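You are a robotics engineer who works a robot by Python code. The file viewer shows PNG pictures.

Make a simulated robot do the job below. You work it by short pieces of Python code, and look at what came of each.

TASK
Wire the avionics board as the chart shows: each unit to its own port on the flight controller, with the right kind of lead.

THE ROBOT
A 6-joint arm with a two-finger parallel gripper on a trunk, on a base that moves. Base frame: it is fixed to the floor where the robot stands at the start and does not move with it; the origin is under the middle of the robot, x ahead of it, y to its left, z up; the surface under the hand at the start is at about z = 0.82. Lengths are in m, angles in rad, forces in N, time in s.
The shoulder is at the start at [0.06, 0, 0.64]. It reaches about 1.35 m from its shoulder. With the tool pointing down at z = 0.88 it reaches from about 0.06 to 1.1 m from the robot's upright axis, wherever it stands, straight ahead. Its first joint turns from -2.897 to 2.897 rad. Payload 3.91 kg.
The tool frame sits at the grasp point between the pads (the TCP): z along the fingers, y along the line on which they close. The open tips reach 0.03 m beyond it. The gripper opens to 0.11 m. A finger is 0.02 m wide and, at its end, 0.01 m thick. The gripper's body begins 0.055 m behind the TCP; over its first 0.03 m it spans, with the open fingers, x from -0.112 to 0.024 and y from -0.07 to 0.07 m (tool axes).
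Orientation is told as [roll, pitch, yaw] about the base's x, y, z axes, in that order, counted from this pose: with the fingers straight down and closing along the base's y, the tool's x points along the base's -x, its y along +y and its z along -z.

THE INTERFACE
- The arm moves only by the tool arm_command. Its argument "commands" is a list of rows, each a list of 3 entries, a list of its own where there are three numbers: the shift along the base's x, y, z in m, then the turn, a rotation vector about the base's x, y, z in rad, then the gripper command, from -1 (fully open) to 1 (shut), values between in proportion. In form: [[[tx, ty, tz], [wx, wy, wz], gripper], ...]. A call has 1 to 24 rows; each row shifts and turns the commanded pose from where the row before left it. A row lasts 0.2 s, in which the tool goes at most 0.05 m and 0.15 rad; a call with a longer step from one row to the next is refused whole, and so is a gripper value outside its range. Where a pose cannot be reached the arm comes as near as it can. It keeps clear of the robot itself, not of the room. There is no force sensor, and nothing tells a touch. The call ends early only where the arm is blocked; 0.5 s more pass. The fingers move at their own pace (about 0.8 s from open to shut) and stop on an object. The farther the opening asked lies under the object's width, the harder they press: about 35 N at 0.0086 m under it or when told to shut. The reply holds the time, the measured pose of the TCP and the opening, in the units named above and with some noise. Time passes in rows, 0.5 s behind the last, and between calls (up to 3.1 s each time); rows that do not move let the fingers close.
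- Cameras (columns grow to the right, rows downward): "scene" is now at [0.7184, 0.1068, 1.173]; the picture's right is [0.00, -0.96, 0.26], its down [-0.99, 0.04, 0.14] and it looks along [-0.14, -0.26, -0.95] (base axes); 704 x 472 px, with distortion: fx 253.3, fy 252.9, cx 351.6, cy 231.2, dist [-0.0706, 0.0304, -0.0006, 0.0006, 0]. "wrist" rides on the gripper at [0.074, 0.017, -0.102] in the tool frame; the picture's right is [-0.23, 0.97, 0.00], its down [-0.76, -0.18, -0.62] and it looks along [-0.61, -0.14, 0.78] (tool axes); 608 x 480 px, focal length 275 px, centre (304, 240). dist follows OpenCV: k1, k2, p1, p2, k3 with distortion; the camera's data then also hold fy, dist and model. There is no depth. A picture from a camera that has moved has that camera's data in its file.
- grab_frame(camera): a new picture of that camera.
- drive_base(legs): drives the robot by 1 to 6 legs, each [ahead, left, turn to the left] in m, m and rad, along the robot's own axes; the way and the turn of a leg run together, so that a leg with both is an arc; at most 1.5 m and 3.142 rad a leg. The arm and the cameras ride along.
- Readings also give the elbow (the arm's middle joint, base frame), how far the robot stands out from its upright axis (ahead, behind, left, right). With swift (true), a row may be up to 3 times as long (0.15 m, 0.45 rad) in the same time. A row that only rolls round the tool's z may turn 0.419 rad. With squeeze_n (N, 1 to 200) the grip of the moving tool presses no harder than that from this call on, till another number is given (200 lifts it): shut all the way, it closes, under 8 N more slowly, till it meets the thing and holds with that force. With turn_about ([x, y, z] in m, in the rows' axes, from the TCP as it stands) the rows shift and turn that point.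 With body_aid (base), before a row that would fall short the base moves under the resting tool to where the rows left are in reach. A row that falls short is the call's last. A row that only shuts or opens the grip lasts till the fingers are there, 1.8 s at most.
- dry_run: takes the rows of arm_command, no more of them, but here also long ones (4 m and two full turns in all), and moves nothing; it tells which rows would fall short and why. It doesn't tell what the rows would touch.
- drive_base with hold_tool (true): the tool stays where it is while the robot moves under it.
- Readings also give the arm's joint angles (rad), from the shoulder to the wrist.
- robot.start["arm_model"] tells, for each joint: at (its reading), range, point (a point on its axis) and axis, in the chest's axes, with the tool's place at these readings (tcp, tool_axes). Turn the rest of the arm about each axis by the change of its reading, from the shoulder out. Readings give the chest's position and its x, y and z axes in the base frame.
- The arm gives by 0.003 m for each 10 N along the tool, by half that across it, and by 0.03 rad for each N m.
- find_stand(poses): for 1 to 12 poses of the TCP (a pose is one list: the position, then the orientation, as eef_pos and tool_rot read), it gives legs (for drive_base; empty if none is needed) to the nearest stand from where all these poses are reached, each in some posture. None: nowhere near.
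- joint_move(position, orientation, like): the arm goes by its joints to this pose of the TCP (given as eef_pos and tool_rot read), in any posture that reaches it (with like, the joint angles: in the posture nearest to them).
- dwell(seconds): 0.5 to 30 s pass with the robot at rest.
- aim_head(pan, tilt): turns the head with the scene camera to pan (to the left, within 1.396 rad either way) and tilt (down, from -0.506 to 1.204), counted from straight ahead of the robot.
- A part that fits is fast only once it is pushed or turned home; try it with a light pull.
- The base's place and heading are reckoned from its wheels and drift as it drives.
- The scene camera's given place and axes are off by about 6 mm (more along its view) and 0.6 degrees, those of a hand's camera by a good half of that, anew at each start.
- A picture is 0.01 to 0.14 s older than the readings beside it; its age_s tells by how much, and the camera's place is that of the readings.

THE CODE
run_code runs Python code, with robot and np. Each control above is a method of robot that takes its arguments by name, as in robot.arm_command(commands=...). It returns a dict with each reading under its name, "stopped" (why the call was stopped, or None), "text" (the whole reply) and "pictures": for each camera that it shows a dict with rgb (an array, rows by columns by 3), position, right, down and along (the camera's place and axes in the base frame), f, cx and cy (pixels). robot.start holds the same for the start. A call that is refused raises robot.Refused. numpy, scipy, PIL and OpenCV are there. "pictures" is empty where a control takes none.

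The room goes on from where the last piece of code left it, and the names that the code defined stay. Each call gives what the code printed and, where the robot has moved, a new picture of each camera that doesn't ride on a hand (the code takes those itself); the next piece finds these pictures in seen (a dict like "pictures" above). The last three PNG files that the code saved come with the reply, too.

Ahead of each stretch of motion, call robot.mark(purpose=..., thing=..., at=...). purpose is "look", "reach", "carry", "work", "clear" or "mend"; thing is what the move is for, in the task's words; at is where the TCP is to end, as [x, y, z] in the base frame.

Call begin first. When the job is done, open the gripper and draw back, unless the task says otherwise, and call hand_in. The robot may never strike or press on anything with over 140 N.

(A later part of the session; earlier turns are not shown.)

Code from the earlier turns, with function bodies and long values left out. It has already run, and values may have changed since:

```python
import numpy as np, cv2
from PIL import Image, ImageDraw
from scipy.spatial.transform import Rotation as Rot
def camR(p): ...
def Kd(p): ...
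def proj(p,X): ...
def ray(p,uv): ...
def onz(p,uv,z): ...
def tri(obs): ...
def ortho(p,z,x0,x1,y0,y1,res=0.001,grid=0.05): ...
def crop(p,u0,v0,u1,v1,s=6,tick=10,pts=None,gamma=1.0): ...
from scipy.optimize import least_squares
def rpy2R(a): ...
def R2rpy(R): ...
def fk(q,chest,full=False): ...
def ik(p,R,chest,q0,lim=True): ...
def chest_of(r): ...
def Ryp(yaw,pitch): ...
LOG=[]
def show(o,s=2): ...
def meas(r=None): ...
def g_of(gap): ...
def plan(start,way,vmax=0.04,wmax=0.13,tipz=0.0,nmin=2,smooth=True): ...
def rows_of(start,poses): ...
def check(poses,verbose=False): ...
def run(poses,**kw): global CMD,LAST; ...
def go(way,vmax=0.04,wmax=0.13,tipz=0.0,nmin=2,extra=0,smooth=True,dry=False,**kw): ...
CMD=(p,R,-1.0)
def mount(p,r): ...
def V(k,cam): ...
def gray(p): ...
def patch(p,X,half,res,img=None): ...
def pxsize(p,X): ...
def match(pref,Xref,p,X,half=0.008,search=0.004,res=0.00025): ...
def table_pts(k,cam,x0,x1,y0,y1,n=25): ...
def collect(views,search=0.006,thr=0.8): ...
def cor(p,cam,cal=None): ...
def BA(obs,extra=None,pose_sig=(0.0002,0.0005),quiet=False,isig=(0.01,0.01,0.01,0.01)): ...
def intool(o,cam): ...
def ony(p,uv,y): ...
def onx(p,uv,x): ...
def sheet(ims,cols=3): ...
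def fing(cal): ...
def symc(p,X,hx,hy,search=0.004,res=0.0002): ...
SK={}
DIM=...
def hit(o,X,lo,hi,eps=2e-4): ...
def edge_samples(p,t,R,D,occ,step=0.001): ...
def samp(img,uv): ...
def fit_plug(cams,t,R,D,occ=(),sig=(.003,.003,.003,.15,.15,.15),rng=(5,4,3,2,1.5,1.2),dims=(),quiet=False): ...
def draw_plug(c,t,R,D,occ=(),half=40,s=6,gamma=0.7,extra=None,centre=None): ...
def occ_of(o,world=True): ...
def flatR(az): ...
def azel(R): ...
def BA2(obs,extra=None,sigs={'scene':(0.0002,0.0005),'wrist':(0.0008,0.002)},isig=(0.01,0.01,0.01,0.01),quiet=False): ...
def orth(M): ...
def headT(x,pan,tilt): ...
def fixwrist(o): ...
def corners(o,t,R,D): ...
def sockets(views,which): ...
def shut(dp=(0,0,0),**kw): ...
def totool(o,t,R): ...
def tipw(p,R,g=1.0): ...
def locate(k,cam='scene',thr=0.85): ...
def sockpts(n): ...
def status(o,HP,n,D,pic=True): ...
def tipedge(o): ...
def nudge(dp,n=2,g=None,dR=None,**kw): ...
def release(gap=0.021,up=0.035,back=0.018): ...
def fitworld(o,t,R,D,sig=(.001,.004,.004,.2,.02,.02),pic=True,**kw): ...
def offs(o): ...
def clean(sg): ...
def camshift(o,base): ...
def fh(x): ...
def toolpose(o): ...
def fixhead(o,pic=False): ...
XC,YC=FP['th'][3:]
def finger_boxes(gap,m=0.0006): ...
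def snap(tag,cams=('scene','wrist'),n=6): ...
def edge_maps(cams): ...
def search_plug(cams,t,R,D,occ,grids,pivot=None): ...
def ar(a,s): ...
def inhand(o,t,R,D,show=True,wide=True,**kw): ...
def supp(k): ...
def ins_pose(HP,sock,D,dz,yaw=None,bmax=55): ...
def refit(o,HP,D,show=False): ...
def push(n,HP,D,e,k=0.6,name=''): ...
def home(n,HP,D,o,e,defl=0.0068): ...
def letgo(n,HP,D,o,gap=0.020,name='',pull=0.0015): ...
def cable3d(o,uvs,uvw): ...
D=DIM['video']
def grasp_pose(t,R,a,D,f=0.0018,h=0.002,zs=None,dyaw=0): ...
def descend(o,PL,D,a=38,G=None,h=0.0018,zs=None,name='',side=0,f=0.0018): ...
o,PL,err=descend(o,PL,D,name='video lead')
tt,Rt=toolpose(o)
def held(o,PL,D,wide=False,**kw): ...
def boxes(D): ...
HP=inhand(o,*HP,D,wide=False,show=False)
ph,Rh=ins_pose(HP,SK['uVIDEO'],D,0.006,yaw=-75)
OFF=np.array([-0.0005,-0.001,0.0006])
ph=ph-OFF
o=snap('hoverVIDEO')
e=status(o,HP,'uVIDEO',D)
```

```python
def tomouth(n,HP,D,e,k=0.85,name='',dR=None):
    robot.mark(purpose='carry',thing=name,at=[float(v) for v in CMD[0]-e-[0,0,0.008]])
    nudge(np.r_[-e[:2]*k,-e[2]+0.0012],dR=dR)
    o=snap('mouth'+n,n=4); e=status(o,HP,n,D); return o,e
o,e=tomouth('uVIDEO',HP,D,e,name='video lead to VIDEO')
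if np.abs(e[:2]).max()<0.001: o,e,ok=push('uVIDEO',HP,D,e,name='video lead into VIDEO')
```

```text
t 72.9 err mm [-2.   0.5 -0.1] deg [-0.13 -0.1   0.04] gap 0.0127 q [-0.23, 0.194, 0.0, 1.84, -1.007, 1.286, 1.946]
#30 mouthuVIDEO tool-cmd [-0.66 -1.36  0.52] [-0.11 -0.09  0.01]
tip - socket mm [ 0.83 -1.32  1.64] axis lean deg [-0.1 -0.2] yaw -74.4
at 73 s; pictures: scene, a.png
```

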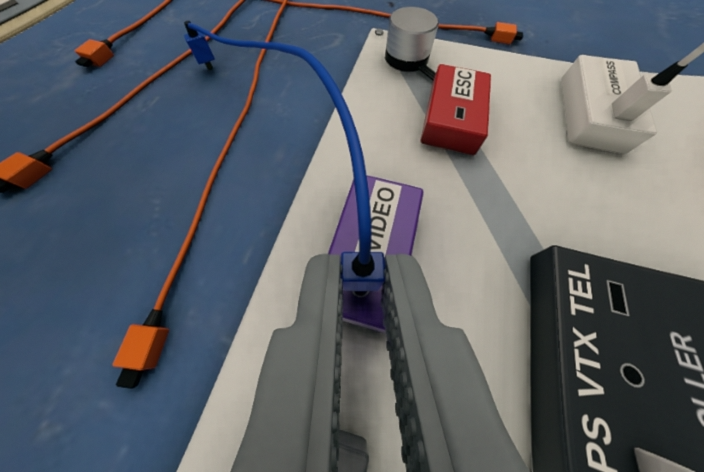

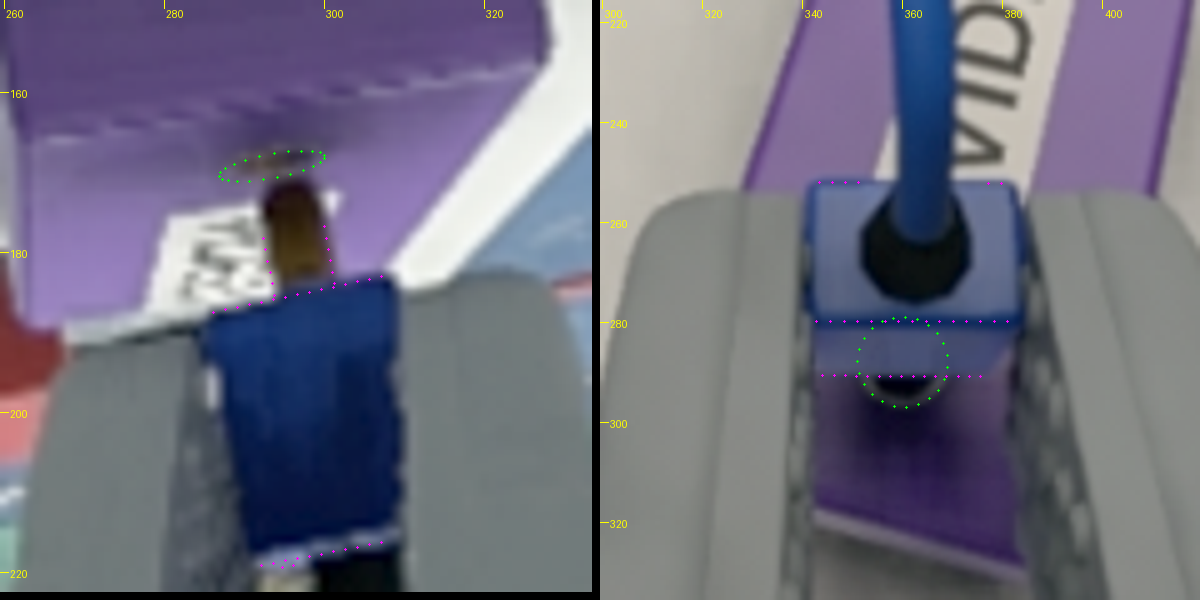

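```python
def push(n,HP,D,e,k=0.6,name=''):
    p0,R,g=CMD; c=np.r_[-e[:2]*k,0]
    robot.mark(purpose='work',thing=name,at=[float(v) for v in p0+c-[0,0,e[2]+0.008]])
    zs=[max(e[2]-0.0003,0.0005),e[2]+0.0025,e[2]+0.0058]
    if np.linalg.norm(c)>0.0007: zs=[0.0003]+zs
    run([(p0+c+[0,0,-z],R,g) for z in zs])
    o=snap('enter'+n,n=3); e=status(o,HP,n,D,pic=False)
    if e[2]>-0.0016:
        print('NOT ENTERED'); status(o,HP,n,D); return o,e,False
    return home(n,HP,D,o,e)
o,e,ok=push('uVIDEO',HP,D,e,k=0.8,name='video lead into VIDEO')
```

```text
t 74.0 err mm [-0.5  1.4  2.7] deg [-0.4  -0.18  0.04] gap 0.0127 q [-0.234, 0.197, 0.0, 1.845, -1.012, 1.285, 1.958]
#31 enteruVIDEO tool-cmd [-0.83 -0.42  3.44] [-0.37 -0.23  0.01]
tip - socket mm [ 0.09  0.52 -2.76] axis lean deg [ 0.  -0.4] yaw -74.3
t 74.9 err mm [-2.   0.6  8.1] deg [-0.75 -0.65  0.26] gap 0.0127 q [-0.236, 0.201, 0.0, 1.855, -1.026, 1.279, 1.976]
#32 homeuVIDEO tool-cmd [-1.07 -0.32  8.09] [-0.79 -0.63  0.13]
tip - socket mm [ 0.14  0.39 -7.67] axis lean deg [ 0.4 -0.8] yaw -74.2
at 75 s; pictures: scene, a.png
```

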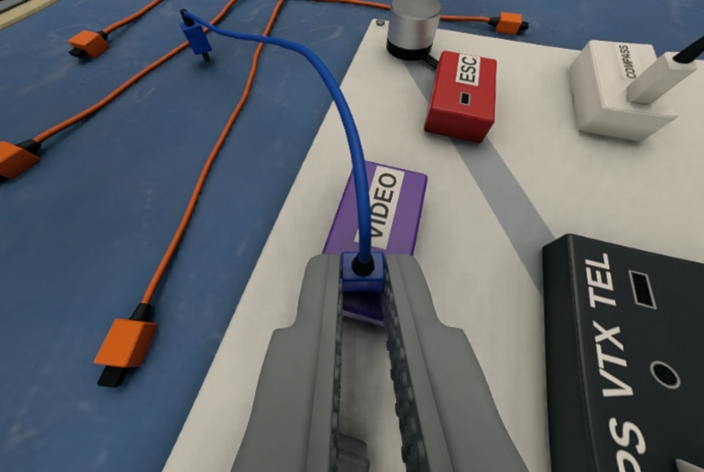

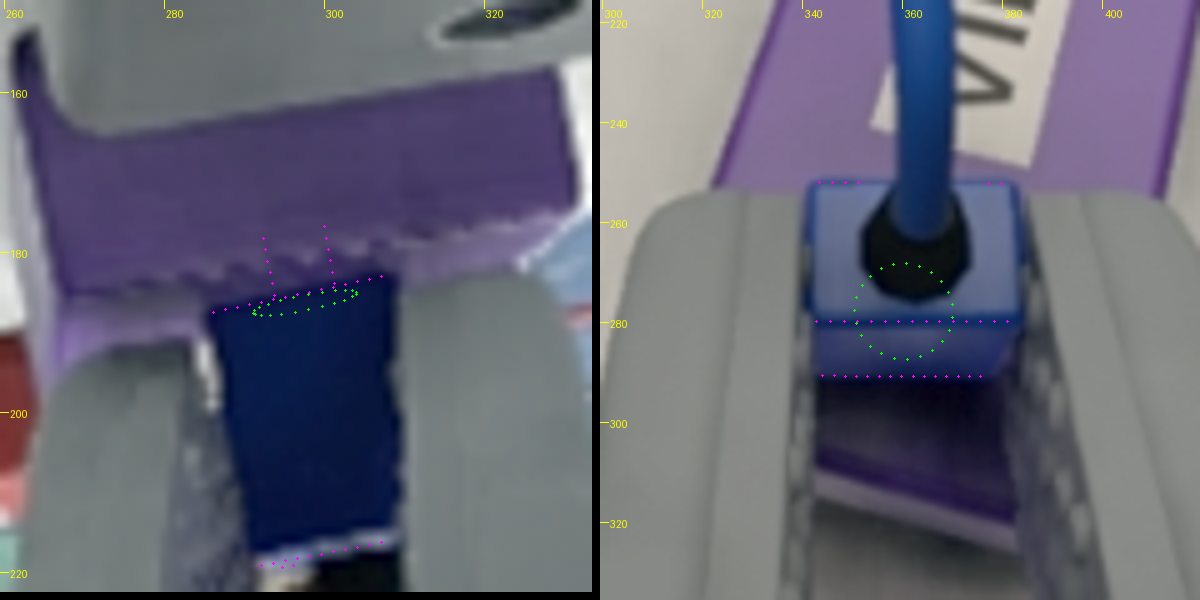

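```python
oh=o
s=V(-1,'scene'); w=V(-1,'wrist')
tip=onz(s,[(208,60)],0.8215)[0]; print(tip,proj(w,tip))
u=proj(w,tip)[0]
sheet([crop(s,165,0,245,75,7,gamma=0.8),crop(w,u[0]-30,u[1]-15,u[0]+26,u[1]+38,10,gamma=0.8)],2).save('a.png')
```

```text
[ 0.78459022 -0.38344223  0.8215    ] [[417.94022899 158.87706089]]
at 75 s; pictures: a.png
```

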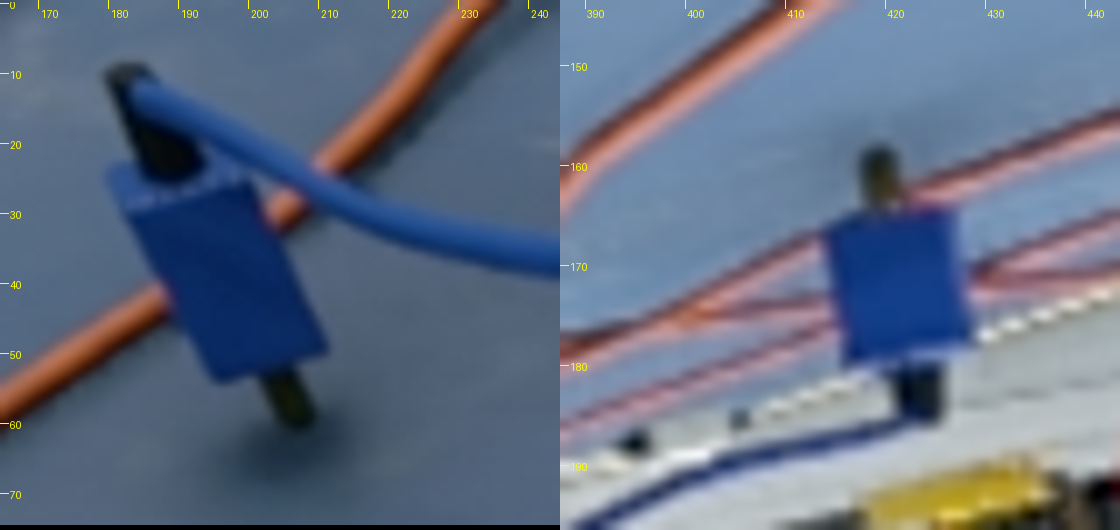

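```python
A_,r1=tri([(s,(207.3,60)),(w,(419,158.3))]); B_,r2=tri([(s,(182.5,10.5)),(w,(424,185.3))]); print(A_,r1,B_,r2,np.linalg.norm(A_-B_))
def frameZ(z,yaz):
    "plug frame with nose direction z, its width axis as near as can be to azimuth yaz"
    z=np.array(z,float); z/=np.linalg.norm(z); y=np.array([np.cos(np.radians(yaz)),np.sin(np.radians(yaz)),0]); y-=z*(y@z); y/=np.linalg.norm(y); return np.c_[np.cross(y,z),y,z]
z=(A_-B_)/np.linalg.norm(A_-B_); R=frameZ(z,50); t=A_-z*0.0078
t,R,sc=search_plug([w,s],t,R,D,[],{0:ar(.002,.0005),1:ar(.002,.0005),2:ar(.002,.0005),5:np.radians(ar(40,5))})
t,R=fit_plug([w,s],t,R,D,sig=(.002,.002,.002,.1,.1,.3),rng=(2,1.5,1,1)); PL=(t,R); print(t,R.round(2))
sheet([draw_plug(w,t,R,D,half=25,s=8),draw_plug(s,t,R,D,half=40,s=5)],2).save('a.png')
print(cable3d(LOG[-1],[(362,200),(352,140),(335,90),(310,55),(280,42),(240,37),(210,27)],[(423,185),(405,190),(392,196),(375,208),(360,225),(350,240)]).round(3))
out=letgo('uVIDEO',HP,D,oh,gap=0.022,name='video lead at VIDEO')
```

```text
[ 0.78639985 -0.38435133  0.82081129] [array([-0.25, -0.09]), array([-0.16, -0.04])] [ 0.78879422 -0.38697734  0.8530007 ] [array([0.06, 0.03]), array([0.03, 0.01])] 0.03238498192782949
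fit n [108, 81] rms px 0.24 move [-3.3  0.1  1.2] [ 0.7  1.4 -1.7] sd [0.42 0.09 0.11] [0.4 1.2 1.3] {}
[ 0.78792015 -0.38644389  0.8272019 ] [[-0.66  0.75 -0.1 ]
 [ 0.74  0.67  0.09]
 [ 0.13 -0.01 -0.99]]
[[ 0.621 -0.243  0.886 37.899]
 [ 0.629 -0.263  0.887 30.633]
 [ 0.64  -0.283  0.888 20.659]
 [ 0.654 -0.297  0.89   7.838]
 [ 0.674 -0.313  0.884  0.155]
 [ 0.719 -0.348  0.864  0.137]
 [ 0.755 -0.368  0.855  0.203]]
t 75.5 err mm [-1.8  0.3 -0.1] deg [-0.01 -0.11  0.2 ] gap 0.0127 q [-0.232, 0.199, 0.0, 1.852, -1.012, 1.276, 1.963]
#33 pulluVIDEO tool-cmd [-0.89 -0.71 -0.03] [-0.1  -0.18  0.13]
tip - socket mm [ 0.04  0.41 -7.56] axis lean deg [-0.  -0.1] yaw -74.2
t 76.1 err mm [-1.4 -0.6  0.2] deg [-0.02 -0.07  0.15] gap 0.0219 q [-0.23, 0.195, 0.0, 1.852, -1.009, 1.274, 1.96]
at 76 s; pictures: scene, a.png
```

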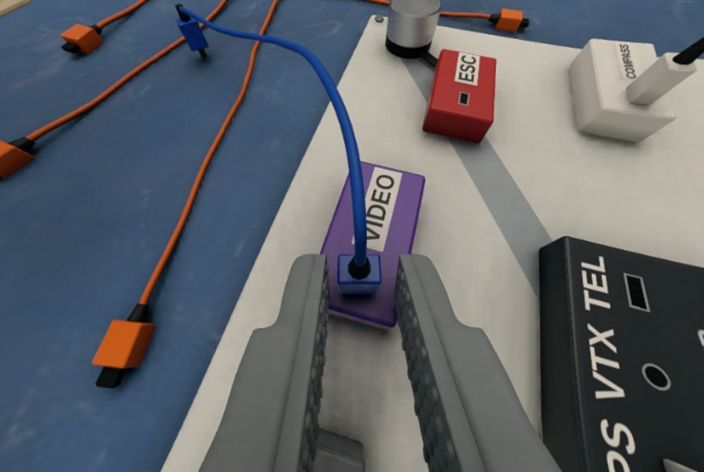

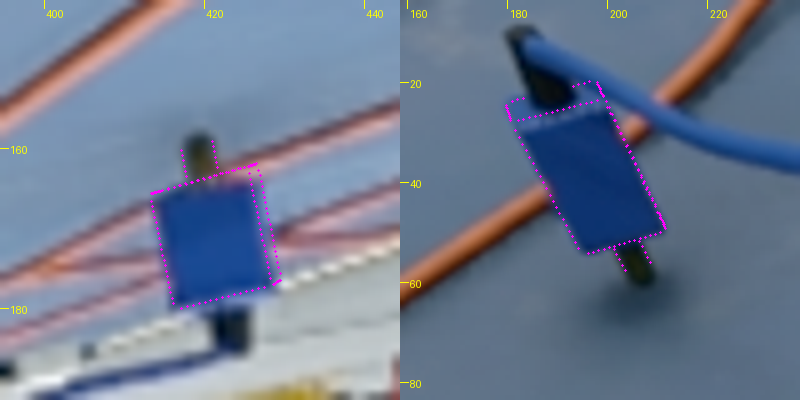

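```python
def stand_pose(t,R,D,b,yaw,f=0.0022,inside=0.002,W=None):
    "grasp of an upright plug; lower pad corner f above its front face and 'inside' past its near face"
    Rt=Ryp(yaw,-b); fw=np.array([np.cos(np.radians(yaw)),np.sin(np.radians(yaw)),0]); z=R[:,2]; fw=fw-z*(fw@z); fw/=np.linalg.norm(fw)
    c=t-z*f+fw*(inside-(D['H'] if W is None else W)/2)
    return c-Rt@np.array([0.0097+XC,0.0001,0.0293]),Rt
PL=(A_-z*0.0078,frameZ(z,42))
pg,Rg=stand_pose(*PL,D,35,-48); G=g_of(0.036)
robot.mark(purpose='reach',thing='other plug of the video lead',at=[float(v) for v in pg])
go([out,tipw([0.64,-0.235,0.945],Ryp(-68,-45),G),tipw([0.735,-0.33,0.935],Ryp(-52,-35),G),(pg-Rg[:,2]*0.02+[0,0,0.025]-OFF,Rg,G)],tipz=0.03,vmax=0.035,extra=1)
o=snap('hoverB1b'); show(o,1)
cams=[V(-1,'wrist'),V(-1,'scene')]
t,R,sc=search_plug(cams,*PL,D,occ_of(o),{0:ar(.003,.0005),1:ar(.003,.0005),5:np.radians(ar(15,5)),4:np.radians(ar(6,3))})
PL=fitworld(o,t,R,D,sig=(.002,.002,.001,.1,.1,.2),rng=(2,1.5,1,1)); print(PL[1].round(2))
```

```text
rows 12 margin [2.61 1.62 0.71 1.85 0.68 1.04] maxstep [0.06 0.04 0.05 0.09 0.07 0.15] end [ 0.1   0.35  0.    1.51 -0.53  0.88  1.  ]
t 79.6 err mm [-2.1  2.3  0. ] deg [ 0.18  0.04 -0.18] gap 0.0354 q [0.103, 0.337, 0.0, 1.518, -0.525, 0.88, 1.002]
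#34 hoverB1b tool-cmd [-2.09  0.27  0.65] [ 0.17  0.03 -0.12]
fit n [97, 68] rms px 0.25 move [-1.1 -0.4  0.5] [ 1.2 -2.2  1.3] sd [0.11 0.08 0.1 ] [0.4 0.4 0.6] {}
plug [ 786.7 -385.3  828.2] [ -82.2  -87.8 -147.1]
[[-0.65  0.76  0.01]
 [ 0.76  0.65 -0.04]
 [-0.03 -0.02 -1.  ]]
at 80 s; pictures: scene, s.png, w.png, a.png
```

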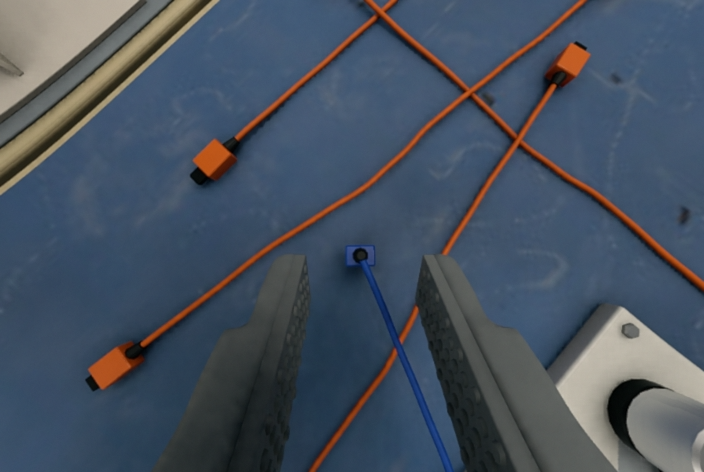

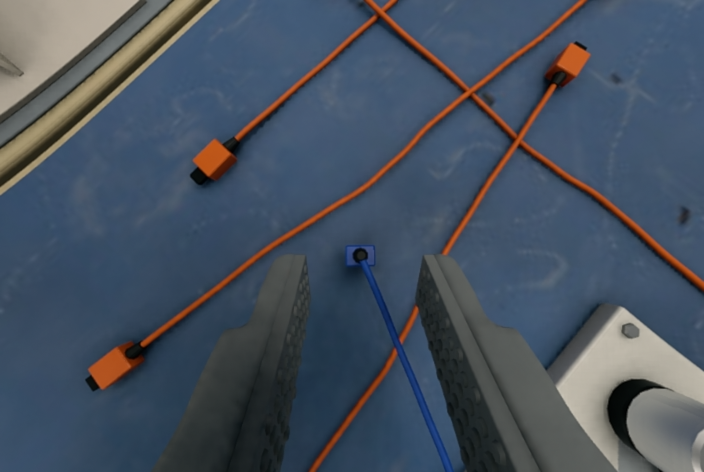

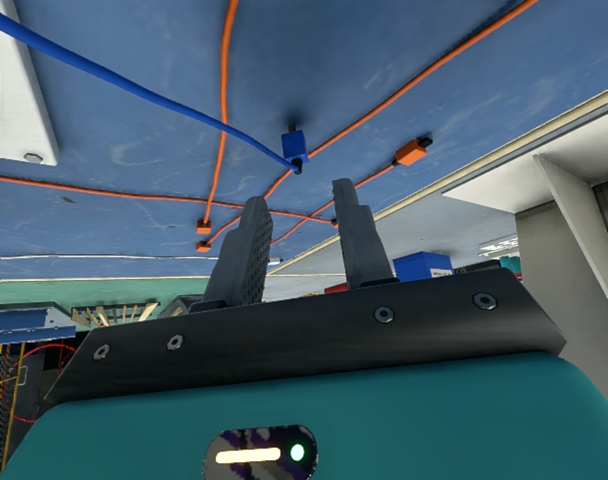

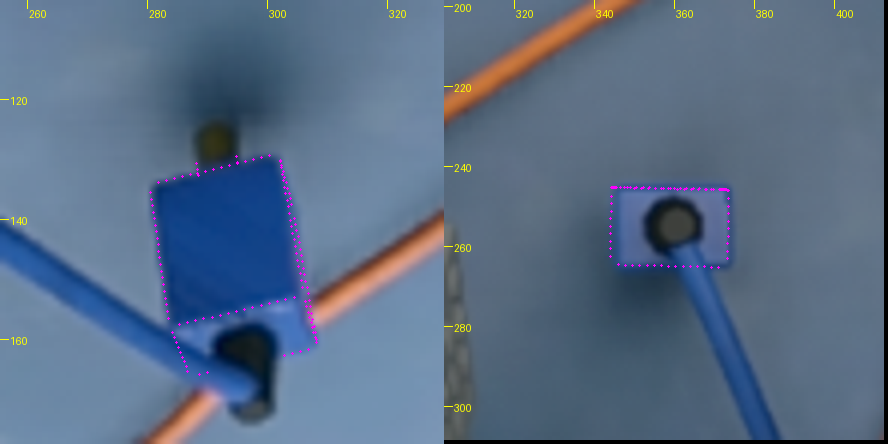

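```python
yaw=np.degrees(np.arctan2(PL[1][1,1],PL[1][0,1]))-90; print(yaw)
pg,Rg=stand_pose(*PL,D,40,yaw); pc=pg-np.array([-0.001,-0.0007,0.0007]); G=g_of(0.028)
robot.mark(purpose='reach',thing='other plug of the video lead',at=[float(v) for v in pg])
go([(pc-Rg[:,2]*0.008+[0,0,0.008],Rg,g_of(0.032)),(pc,Rg,G)],vmax=0.012,tipz=0.025)
o=snap('downB1b'); PL=fitworld(o,*PL,D,sig=(.002,.002,.001,.1,.1,.2),rng=(3,2,1.5,1,1)); print(PL[1].round(2))
err=toolpose(o)[0]-stand_pose(*PL,D,40,yaw)[0]; print(err*1e3)
```

```text
-49.33424809421263
rows 5 margin [2.76 1.69 0.98 2.17 1.13 1.83] maxstep [0.   0.01 0.03 0.07 0.03 0.07] end [ 0.1   0.37  0.    1.58 -0.69  0.78  1.17]
t 81.3 err mm [-1.   1.   1.1] deg [ 0.16  0.08 -0.13] gap 0.0278 q [0.096, 0.361, 0.0, 1.585, -0.691, 0.782, 1.175]
#35 downB1b tool-cmd [-0.55 -1.01  0.58] [ 0.07  0.09 -0.2 ]
fit n [102, 69] rms px 0.26 move [ 0.9  0.3 -0.1] [-0.6  3.2  0.4] sd [0.07 0.06 0.08] [0.3 0.3 0.4] {}
plug [ 786.3 -384.4  828.3] [157.7 -88.6 -27.4]
[[-0.65  0.76 -0.02]
 [ 0.76  0.65  0.01]
 [ 0.02 -0.01 -1.  ]]
[ 0.75967703 -1.04306352 -0.36122855]
at 81 s; pictures: scene, a.png
```

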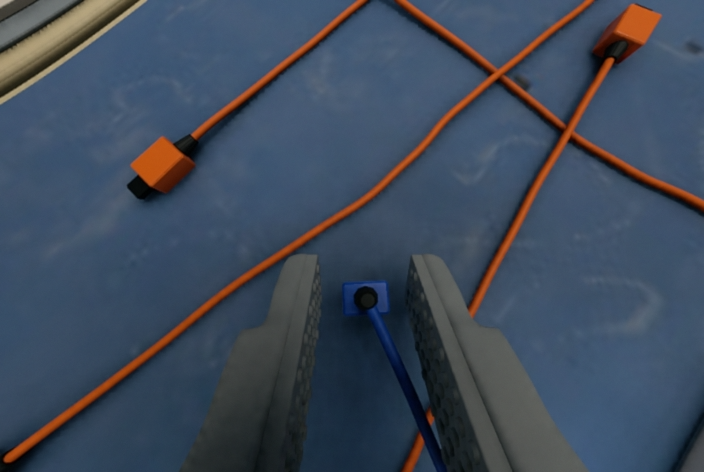

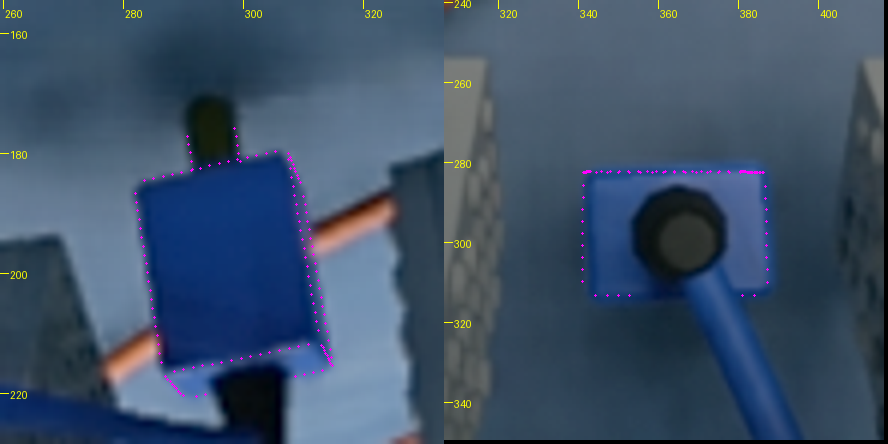

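```python
DIM['video'].update(W=0.0138,H=0.0098,L=0.0177)
for k in ('data','motor','power'): DIM[k].update(H=0.0095)
shut()
o=snap('shutB1b'); HP=held(o,PL,D,wide=True); tt,Rt=toolpose(o); corners(o,tt+Rt@HP[0],Rt@HP[1],D)
```

```text
t 81.9 err mm [-0.8  1.4  1.6] deg [ 0.14  0.29 -0.22] gap 0.013 q [0.096, 0.361, 0.0, 1.583, -0.689, 0.784, 1.173]
#36 shutB1b tool-cmd [-0.31 -0.58  1.1 ] [ 0.1   0.15 -0.21]
expected angle 41.1 [10.3  0.  32. ]
fit n [40, 16] rms px 0.27 move [ 0.2 -0.  -0.3] [ 0.3 -0.7 -0.5] sd [0.33 0.1  0.09] [0.4 1.1 0.6] {}
in hand [ 8.55 -0.04 32.42] angle 38.5 side tilt -0.3 twist -0.5 tip [13.41 -0.08 38.53]
c1: s 4.0 depth 17.1 side 0.3 | c2 behind front 1.6 | z of c1 843.2
at 82 s; pictures: scene, a.png
```

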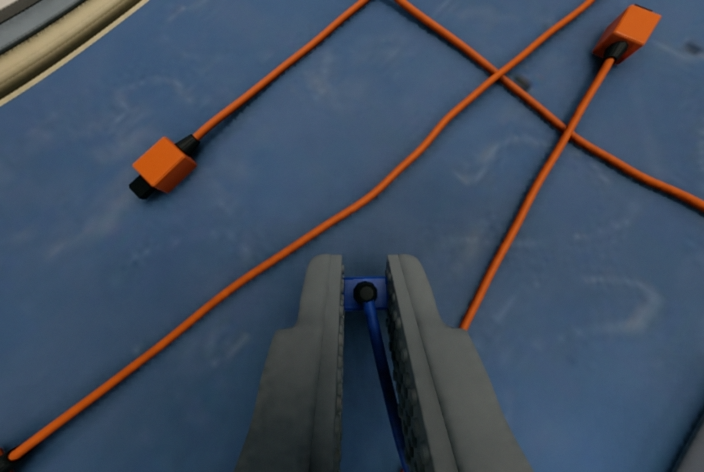

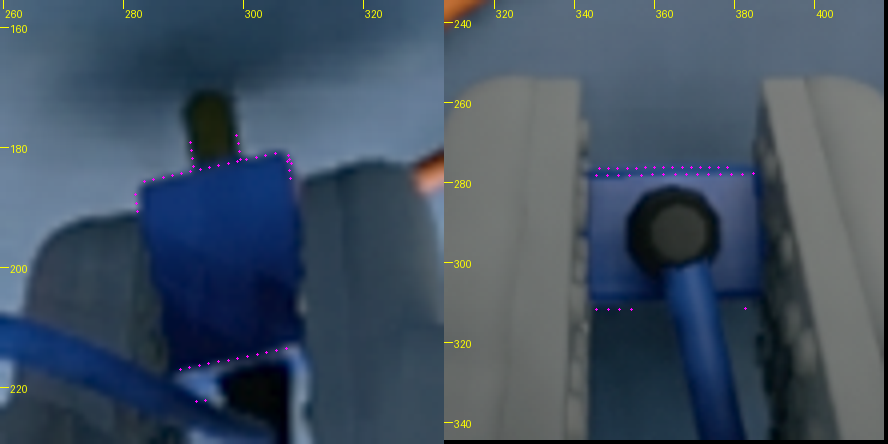

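```python
lib8=r'''
for k in DIM:
    for a,b in (('r0',0.0034),('r1',0.0020),('rl',0.0075)): DIM[k].setdefault(a,b)
def model_pts(o,D,step=0.001):
    "all candidate edge points for a camera at o (plug frame): function of D, tangents, weights"
    F=[];T=[];S=[]; B=[(np.array([-.5,-.5,-1]),np.array([.5,.5,0]),('H','W','L')),(np.array([-.5,-.5,0]),np.array([.5,.5,1]),('nh','nw','nl'))]
    keys=['H','W','L','nh','nw','nl','r0','r1','rl']; ki={k:i for i,k in enumerate(keys)}
    def add(coef,t,s):
        M=np.zeros((3,9))
        for ax,k,v in coef: M[ax,ki[k]]+=v
        F.append(M);T.append(t);S.append(s)
    for bi,(lo,hi,ks) in enumerate(B):
        sz=np.array([D[k] for k in ks])
        if bi==1 and D.get('round'):
            u=np.array([-o[1],o[0],0]); u/=np.linalg.norm(u)
            for s in (-1,1):
                for z in np.linspace(0.15,0.75,6): add([(0,'nw',s*u[0]/2),(1,'nw',s*u[1]/2),(2,'nl',z)],[0,0,1.],1)
            continue
        for ax in range(3):
            a,b=[i for i in range(3) if i!=ax]
            for sa in (0,1):
                for sb in (0,1):
                    ca=(lo,hi)[sa][a]; cb=(lo,hi)[sb][b]
                    fa=(o[a]-ca*sz[a])*(2*sa-1)>0; fb=(o[b]-cb*sz[b])*(2*sb-1)>0
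                    if not(fa or fb): continue
                    if bi==1 and ((fa and fb) or (a==2 and sa==0) or (b==2 and sb==0)): continue
                    n=max(2,int((sz[ax]-0.002)/step)+1); m=0.001/sz[ax]
                    for c in np.linspace(lo[ax]+m,hi[ax]-m,n): add([(ax,ks[ax],c),(a,ks[a],ca),(b,ks[b],cb)],np.eye(3)[ax],1 if fa!=fb else 0.6)
    if o[2]<-D['L']-0.01:
        for th in np.arange(0,6.28,0.3):
            c,s=np.cos(th),np.sin(th); add([(0,'r0',c),(1,'r0',s),(2,'L',-1)],[-s,c,0],1)
        if D.get('disc'):
            for th in np.arange(0,6.28,0.3):
                c,s=np.cos(th),np.sin(th); add([(0,'r1',c),(1,'r1',s),(2,'L',-1),(2,'rl',-1)],[-s,c,0],1)
    if np.hypot(o[0],o[1])>0.5*abs(o[2]+D['L']):
        u=np.array([-o[1],o[0],0]); u/=np.linalg.norm(u)
        for s in (-1,1):
            for z in np.linspace(0.2,0.85,5): add([(0,'r0',s*u[0]*(1-z)),(1,'r0',s*u[1]*(1-z)),(0,'r1',s*u[0]*z),(1,'r1',s*u[1]*z),(2,'L',-1),(2,'rl',-z)],[0,0,1.],1)
    return np.array(F),np.array(T,float),np.array(S,float)
def dvec(D): return np.array([D[k] for k in ['H','W','L','nh','nw','nl','r0','r1','rl']])
def edge_samples(p,t,R,D,occ,step=0.001,full=False):
    o=R.T@(p['position']-t); F,T,S=model_pts(o,D,step); P=F@dvec(D); vis=np.ones(len(P),bool)
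    for lo,hi in boxes(D): vis&=~hit(o,P,lo,hi)
    d=o-P; d/=np.linalg.norm(d,axis=1,keepdims=True); Q=P[:,None]+d[:,None]*np.arange(0.0008,0.03,0.0006)[None,:,None]
    z=(-Q[...,2]-D['L'])/D['rl']; rr=np.hypot(Q[...,0],Q[...,1]); vis&=~((z>0)&(z<(1 if D.get('disc') else 2.2))&(rr<np.maximum(D['r0']+(D['r1']-D['r0'])*z,D['r1'])-0.00025)).any(1)
    Pw=P@R.T+t
    for tt,RR,lo,hi in occ: vis&=~hit(RR.T@(p['position']-tt),(Pw-tt)@RR,lo,hi,0)
    return (F if full else P)[vis],T[vis],S[vis]
def fit_plug(cams,t,R,D,occ=(),sig=(.003,.003,.003,.15,.15,.15),rng=(5,4,3,2,1.5,1.2),dims=(),quiet=False):
    D=dict(D); t0,R0_=t.copy(),R.copy(); x=np.zeros(6+len(dims)); sig=np.r_[sig,[0.0007]*len(dims)]; D0=dict(D)
    imgs=[np.sqrt(c['rgb'].astype(np.float32)/255)*255 for c in cams]
    def pose(x): return t0+R0_@x[:3],R0_@Rot.from_rotvec(x[3:6]).as_matrix()
    def dd(x): return {**D0,**{k:D0[k]+x[6+i] for i,k in enumerate(dims)}}
    for r in rng:
        t,R=pose(x); D=dd(x); data=[]
        for c,img in zip(cams,imgs):
            F,T,S=edge_samples(c,t,R,D,occ,full=True)
            if len(F)==0: continue
            P=F@dvec(D); u=proj(c,P@R.T+t); u2=proj(c,(P+T*1e-4)@R.T+t); tg=u2-u; ln=np.linalg.norm(tg,axis=1); tg/=ln[:,None]; n=np.c_[-tg[:,1],tg[:,0]]
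            ok=np.isfinite(u).all(1)
            if not ok.any(): continue
            F,S,u,tg,n,ln=F[ok],S[ok],u[ok],tg[ok],n[ok],ln[ok]
            k=max(1.0,0.0005/(np.linalg.norm(t-c['position'])/c['f'])*0.8)
            s=np.arange(-r*k-1,r*k+1.01,0.25); pr=sum(samp(img,u[:,None]+s[None,:,None]*n[:,None]+e*tg[:,None]) for e in (-.7,0,.7))/3
            g=np.linalg.norm(pr[:,4:]-pr[:,:-4],axis=2); sc=s[2:-2]; gi=(g*np.exp(-0.5*(sc/(r*k*0.9))**2)).argmax(1); ai=np.arange(len(g))
            for _ in range(4):
                gi=gi.clip(1,len(sc)-2); gi=gi+np.where(g[ai,gi+1]>g[ai,gi],1,np.where(g[ai,gi-1]>g[ai,gi],-1,0))
            gi=gi.clip(1,len(sc)-2); a,b,cc=g[ai,gi-1],g[ai,gi],g[ai,gi+1]; pk=(b>=a)&(b>=cc)
            off=sc[gi]+0.25*0.5*(a-cc)/np.minimum(a-2*b+cc,-1e-6)*pk; w=np.clip(b/18,0,1)*pk*(b>4)*np.clip(ln*10,0,1)*S
            data.append((c,F,u+off[:,None]*n,n,w))
        def f(y):
            t,R=pose(y); dv=dvec(dd(y))
            e=np.concatenate([((proj(c,(F@dv)@R.T+t)-u)*n).sum(1)*w for c,F,u,n,w in data])/0.5
            s=max(1.0,r*0.6); return np.r_[np.sign(e)*s*np.sqrt(np.log1p((e/s)**2)),y/sig]
        so=least_squares(f,x,x_scale=sig,max_nfev=15); x=so.x
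    t,R=pose(x); sd=np.sqrt(np.diag(np.linalg.inv(so.jac.T@so.jac)))
    if not quiet: print('fit n',[int((d[4]>0.2).sum()) for d in data],'rms',round(float(np.sqrt(np.mean(so.fun[:-len(x)]**2)))*0.5,2),'move',(x[:3]*1e3).round(1),np.degrees(x[3:6]).round(1),'sd',(sd[:3]*1e3).round(2),np.degrees(sd[3:6]).round(1),{k:float(round(dd(x)[k]*1e3,2)) for k in dims} or '')
    return t,R
'''
open('lib8.py','w').write(lib8); exec(lib8)
D=dict(DIM['video'],disc=True)
P35=fitworld(LOG[35],*PL,D,sig=(.002,.002,.001,.1,.1,.2),rng=(3,2,1.5,1,1),dims=('H','W','L','r0','r1','rl','nw'),pic=False); print(P35[1].round(3))
P35=fitworld(LOG[35],*P35,D,sig=(.002,.002,.001,.1,.1,.2),rng=(2,1.5,1,1)); Image.open('a.png').save('b.png')
HP=held(o,P35,D,wide=True)
```

```text
fit n [146, 106] rms 0.3 move [ 0.1  0.1 -0.1] [-1.   0.2 -2.7] sd [0.07 0.06 0.1 ] [0.2 0.2 0.4] {'H': 8.48, 'W': 13.32, 'L': 17.74, 'r0': 3.44, 'r1': 1.83, 'rl': 6.97, 'nw': 4.34}
plug [ 786.4 -384.3  828.4] [117.6 -88.4  15.4]
[[-0.682  0.732 -0.013]
 [ 0.731  0.682  0.024]
 [ 0.027  0.007 -1.   ]]
fit n [154, 93] rms 0.36 move [-0.5 -0.1 -0. ] [ 0.1 -1.7  3.3] sd [0.07 0.06 0.06] [0.2 0.2 0.5] 
plug [ 786.6 -384.8  828.5] [ -0.1 -89.7 129.8]
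expected angle 39.6 [ 9.9  0.  32.2]
fit n [87, 63] rms 0.34 move [-0.2  0.1  0.2] [ 0.4 -0.5 -0.7] sd [0.15 0.07 0.05] [0.2 0.4 0.5] 
in hand [ 8.99  0.11 32.09] angle 42.2 side tilt -0.4 twist -0.7 tip [14.22  0.05 37.87]
at 82 s; pictures: b.png, a.png
```

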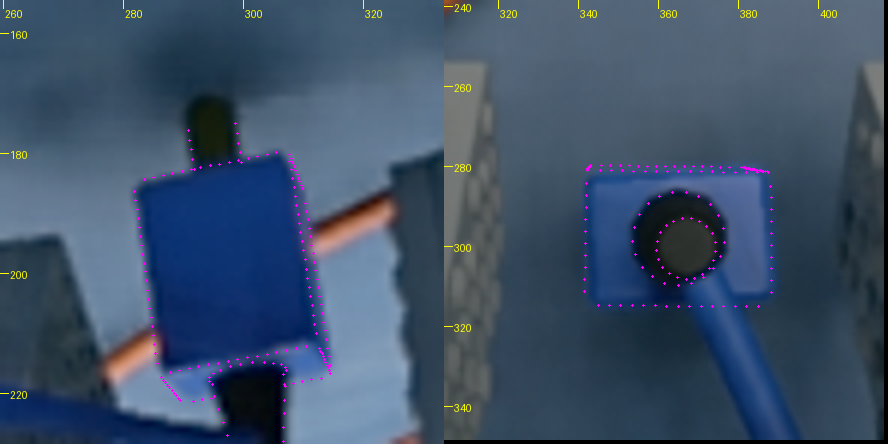

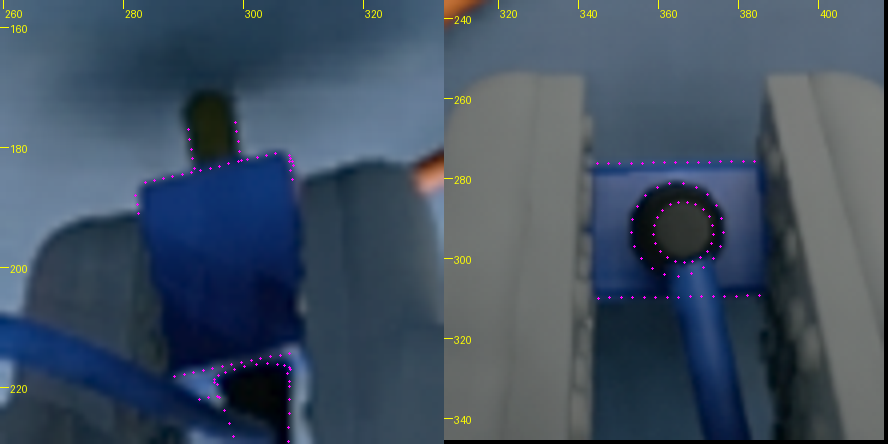

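```python
for k in DIM: DIM[k].update(r0=0.00345,r1=0.0019,rl=0.007)
DIM['video'].update(W=0.0138,H=0.0095,L=0.0178); D=dict(DIM['video'],disc=True)
tt,Rt=toolpose(o); print('tip from before closing',(Rt.T@(P35[0]+P35[1][:,2]*0.0078-tt)*1e3).round(2))
for a in (-2,0,2,4):
    R=HP[1]@Rot.from_rotvec([0,np.radians(a)*np.sign(HP[1][1,1]),0]).as_matrix(); t=HP[0]-HP[1][:,2]*0.0178+R[:,2]*0.0178
    H=inhand(o,t,R,D,wide=False,show=(a==2))
    if a==2: Hs=H
```

```text
tip from before closing [14.85 -0.17 38.25]
fit n [86, 58] rms 0.31 move [ 1.1  0.  -0. ] [-0.   3.4 -0.4] sd [0.15 0.07 0.06] [0.2 0.4 0.4] 
in hand [ 9.33  0.14 31.8 ] angle 43.6 side tilt -0.4 twist -1.1 tip [14.71  0.08 37.45]
fit n [85, 59] rms 0.31 move [0.5 0.  0. ] [-0.   1.5 -0.4] sd [0.15 0.07 0.06] [0.2 0.4 0.5] 
in hand [ 9.35  0.14 31.77] angle 43.7 side tilt -0.4 twist -1.0 tip [14.74  0.08 37.41]
fit n [86, 60] rms 0.32 move [-0.1  0.   0. ] [-0.1 -0.3 -0.3] sd [0.15 0.07 0.06] [0.2 0.4 0.5] 
in hand [ 9.39  0.15 31.74] angle 43.8 side tilt -0.4 twist -1.0 tip [14.8   0.1  37.37]
fit n [86, 61] rms 0.32 move [-0.7  0.   0. ] [-0.1 -2.2 -0.3] sd [0.16 0.07 0.06] [0.2 0.4 0.5] 
in hand [ 9.42  0.15 31.71] angle 43.9 side tilt -0.4 twist -0.9 tip [14.83  0.1  37.33]
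at 82 s; pictures: a.png
```

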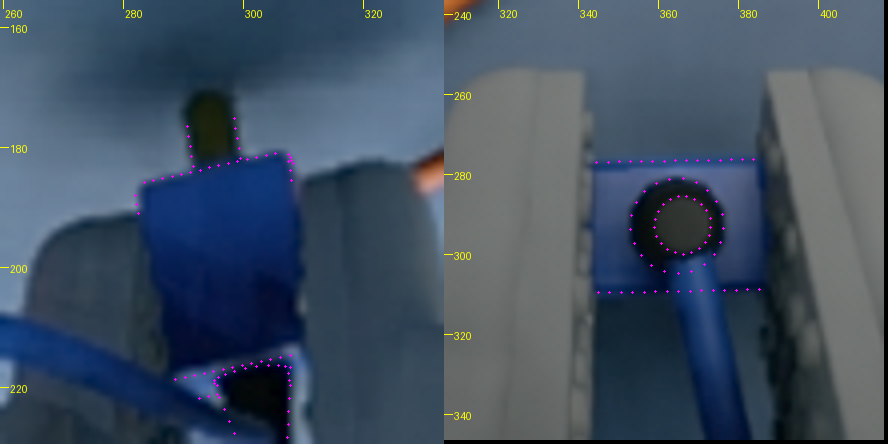

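```python
tt,Rt=toolpose(o); PL=(tt+Rt@Hs[0],Rt@Hs[1]); print(PL[0],PL[1].round(2))
for b in (35,42):
    pg,Rg=stand_pose(*PL,D,b,131,inside=-0.001)
    G=g_of(0.03); p0,R0_,_=CMD
    print(b); go([(p0,R0_,G),(p0-R0_[:,2]*0.04+[0,0,0.01],R0_,G),tipw([0.77,-0.40,0.915],Ryp(10,-20),G),tipw([0.79,-0.41,0.91],Ryp(75,-20),G),(pg-Rg[:,2]*0.02+[0,0,0.02],Rg,G),(pg,Rg,G)],tipz=0.03,dry=True)
```

```text
[ 0.786921   -0.38457349  0.82914579] [[-0.66  0.75 -0.05]
 [ 0.75  0.66  0.05]
 [ 0.07 -0.01 -1.  ]]
35
rows 29 margin [ 2.53  1.26  0.72  2.17 -0.06  0.49] maxstep [0.03 0.03 0.06 0.12 0.08 0.22] end [ 0.29  0.78  0.    0.87  0.35  2.   -2.51]
42
rows 29 margin [ 2.52  1.2   0.64  2.17 -0.17  0.53] maxstep [0.03 0.04 0.06 0.12 0.09 0.22] end [ 0.3   0.83  0.    0.8   0.43  2.11 -2.48]
at 82 s; pictures: none, as the robot has not moved
```

```python
G=g_of(0.03); p0,R0_,_=CMD
PL=(np.array([0.7865,-0.3845,0.8284]),frameZ([0,0,-1],41))
pg,Rg=stand_pose(*PL,D,30,131,inside=-0.001)
robot.mark(purpose='mend',thing='other plug of the video lead, gripped from the wrong side',at=[float(v) for v in pg])
run([(p0,R0_,G)])
go([(p0-R0_[:,2]*0.012+[0,0,0.03],R0_,G),tipw([0.778,-0.395,0.895],Ryp(10,-25),G),tipw([0.79,-0.405,0.895],Ryp(75,-22),G),(pg-Rg[:,2]*0.012+[0,0,0.024],Ryp(131,-28),G)],tipz=0.03,wmax=0.14,extra=1)
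o=snap('hoverB1c'); cams=[V(-1,'wrist'),V(-1,'scene')]
t,R,sc=search_plug(cams,*PL,D,occ_of(o),{0:ar(.004,.0005),1:ar(.004,.0005),5:np.radians(ar(15,5)),4:np.radians(ar(6,3))})
PL=fitworld(o,t,R,D,sig=(.002,.002,.001,.1,.1,.2),rng=(2,1.5,1,1)); print(PL[1].round(2))
```

```text
t 82.5 err mm [-1.3  1.2  1.1] deg [ 0.22  0.37 -0.22] gap 0.0299 q [0.096, 0.361, 0.0, 1.585, -0.688, 0.784, 1.173]
rows 26 margin [2.53 1.32 0.81 2.17 0.06 0.49] maxstep [0.03 0.03 0.05 0.14 0.08 0.24] end [ 0.28  0.74  0.    0.85  0.28  1.95 -2.51]
t 88.8 err mm [-1.3 -2.   2. ] deg [-0.13  0.09 -0.4 ] gap 0.0299 q [0.281, 0.73, 0.0, 0.864, 0.281, 1.946, -2.506]
#37 hoverB1c tool-cmd [-0.69 -1.37  0.93] [-0.09  0.19 -0.3 ]
fit n [28, 36] rms 0.16 move [-0.3 -0.5 -0.3] [ 2.3 -1.6  7.8] sd [0.56 0.17 0.32] [0.5 1.6 1.6] 
plug [ 781.7 -385.7  828.8] [ -60.5  -82.  -166.4]
[[-0.68  0.73  0.07]
 [ 0.72  0.68 -0.12]
 [-0.14 -0.03 -0.99]]
at 89 s; pictures: scene, a.png
```

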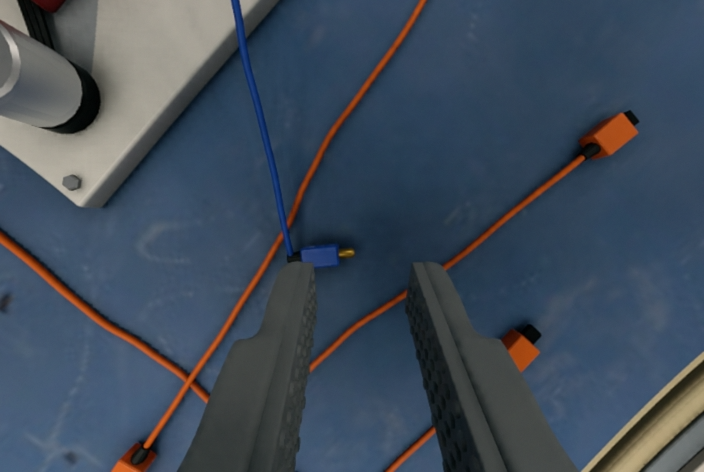

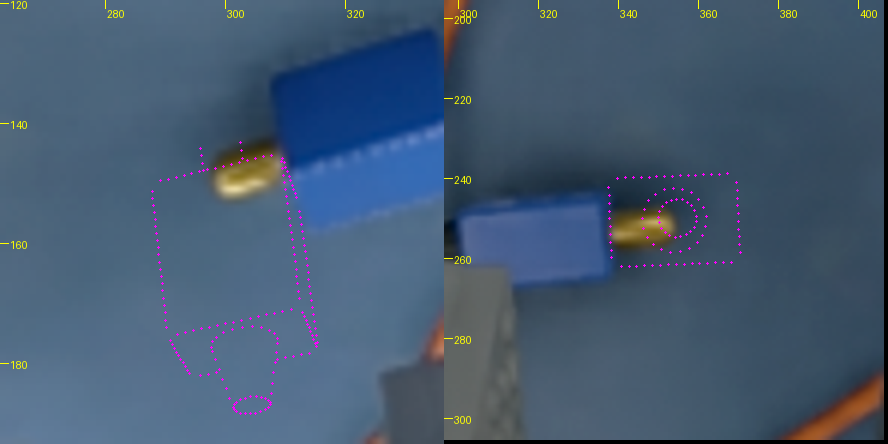

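```python
def side(D): return dict(D,W=D['H'],H=D['W'],nw=D['nh'],nh=D['nw'])
D=side(DIM['video']); s=V(-1,'scene'); w=V(-1,'wrist')
A_=onz(s,[(338,253),(301,258)],0.8305); az=np.degrees(np.arctan2(*(A_[0]-A_[1])[[1,0]])); print(A_,az)
t,R,sc=search_plug([w,s],np.r_[A_[0,:2],0.8275],flatR(az),D,occ_of(o),{1:ar(.003,.0005),2:ar(.003,.0005),3:np.radians(ar(9,3))})
PL=fitworld(o,t,R,D,rng=(2,1.5,1,1))
pg,Rg=grasp_pose(*PL,38,D,h=0.004); G=g_of(0.022); print(np.degrees(R2rpy(Rg)))
way=[tipw([0.785,-0.40,0.915],Ryp(75,-15),G),tipw([0.775,-0.40,0.935],Ryp(0,0),G),tipw([0.77,-0.40,0.935],Ryp(-75,15),G),(pg+[0,0,0.04]-OFF,Rg,G)]
_=go(way,tipz=0.03,wmax=0.14,dry=True)
```

```text
[[ 0.77666473 -0.39077736  0.8305    ]
 [ 0.76445027 -0.40463637  0.8305    ]] 48.60905878778682
fit n [122, 90] rms 0.28 move [-0.5 -0.7 -0.2] [ 0.5 -0.2  2.4] sd [0.09 0.06 0.05] [0.3 0.4 0.4] 
plug [ 777.2 -391.4  827. ] [46.1 -0.2 -2.4]
[   0.           38.         -133.88032551]
rows 36 margin [2.48 1.33 0.83 2.17 0.06 0.5 ] maxstep [0.02 0.03 0.07 0.06 0.09 0.14] end [0.38 0.4  0.   1.46 0.69 1.1  1.7 ]
at 89 s; pictures: a.png
```

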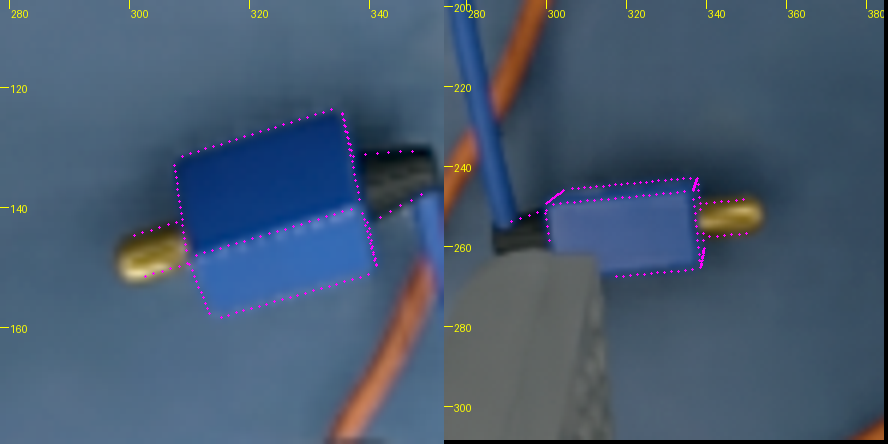

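```python
OFF=np.array([-0.0007,-0.0012,0.0009])
def report(o,PL,D,a=38,h=0.002,zs=None,f=0.0018):
    PL=fitworld(o,*PL,D,sig=(.001,.003,.003,.1,.05,.03)); corners(o,*PL,D)
    tt,Rt=toolpose(o); err=tt-grasp_pose(*PL,a,D,h=h,zs=zs,f=f)[0]; print('off',(err*1e3).round(1),'yaw off %.1f'%np.degrees(np.arcsin(Rt[:,1]@PL[1][:,2])))
    return PL,err
robot.mark(purpose='reach',thing='other plug of the video lead',at=[float(v) for v in pg])
poses=plan(CMD,way[:3]+[(pg+[0,0,0.03]-OFF,Rg,G)],0.04,0.14,0.03)[:-1]; poses+=plan(poses[-1],[(pg+[0,0,0.012]-OFF,Rg,G),(pg-OFF,Rg,G)],0.012,0.13,0.03)
if check(poses): run(poses)
o=snap('downB1c'); PL,err=report(o,PL,D,h=0.004)
```

```text
rows 40 margin [2.48 1.33 0.83 2.15 0.06 0.5 ] maxstep [0.02 0.03 0.07 0.06 0.09 0.14] end [0.38 0.42 0.   1.51 0.71 1.05 1.65]
t 97.8 err mm [-0.5 -1.4  2.2] deg [ 0.07  0.25 -0.19] gap 0.0222 q [0.382, 0.412, 0.0, 1.51, 0.712, 1.056, 1.653]
#38 downB1c tool-cmd [-1.17 -1.83  0.82] [ 0.07  0.27 -0.15]
fit n [97, 95] rms 0.34 move [ 0.1 -0.3  0.1] [ 0.7 -0.3 -1.2] sd [0.09 0.08 0.09] [0.3 0.3 0.4] 
plug [ 777.  -391.1  827.1] [46.9 -0.5 -1.2]
c1: s -0.2 depth 9.8 side 0.5 | c2 behind front 2.8 | z of c1 824.3
off [-0.5 -0.7 -0.1] yaw off -0.9
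at 98 s; pictures: scene, a.png
```

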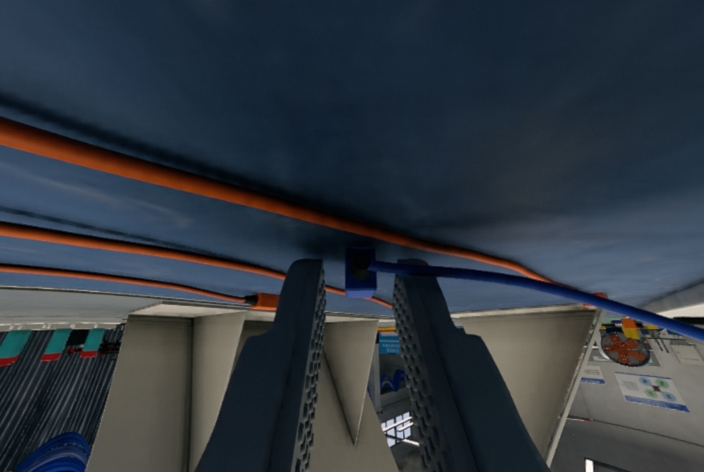

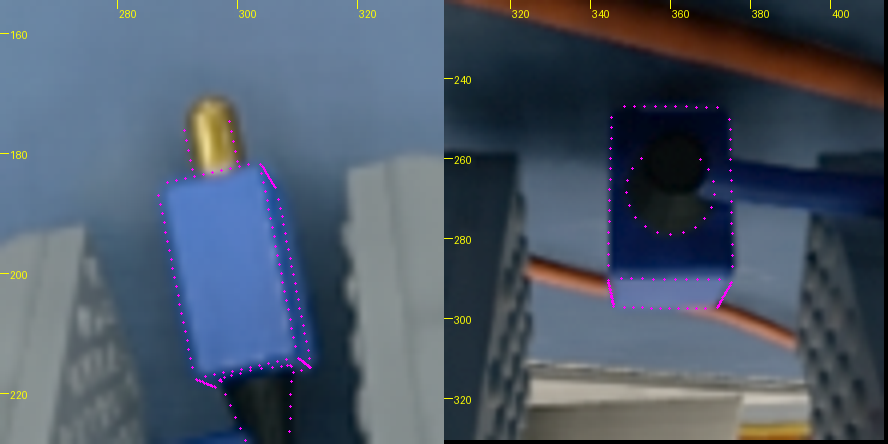

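```python
shut((0.0005,0.0006,0))
o=snap('shutB1c'); HP=held(o,PL,D); tt,Rt=toolpose(o); corners(o,tt+Rt@HP[0],Rt@HP[1],D)
```

```text
t 98.4 err mm [-0.9 -0.2  1.3] deg [ 0.16  0.35 -0.14] gap 0.0087 q [0.38, 0.414, 0.0, 1.508, 0.712, 1.056, 1.655]
#39 shutB1c tool-cmd [-0.66 -1.84  1.  ] [ 0.11  0.34 -0.15]
expected angle 51.7 [ 5.4  0.  37.6]
fit n [34, 45] rms 0.33 move [ 0.1  0.4 -0.4] [-0.7 -0.2  0.4] sd [0.09 0.09 0.1 ] [0.3 0.4 0.6] 
in hand [ 5.89  0.41 37.23] angle 52.4 side tilt 0.7 twist 0.4 tip [12.07  0.51 41.98]
c1: s 0.7 depth 10.0 side 0.2 | c2 behind front 1.7 | z of c1 824.5
at 98 s; pictures: scene, a.png
```

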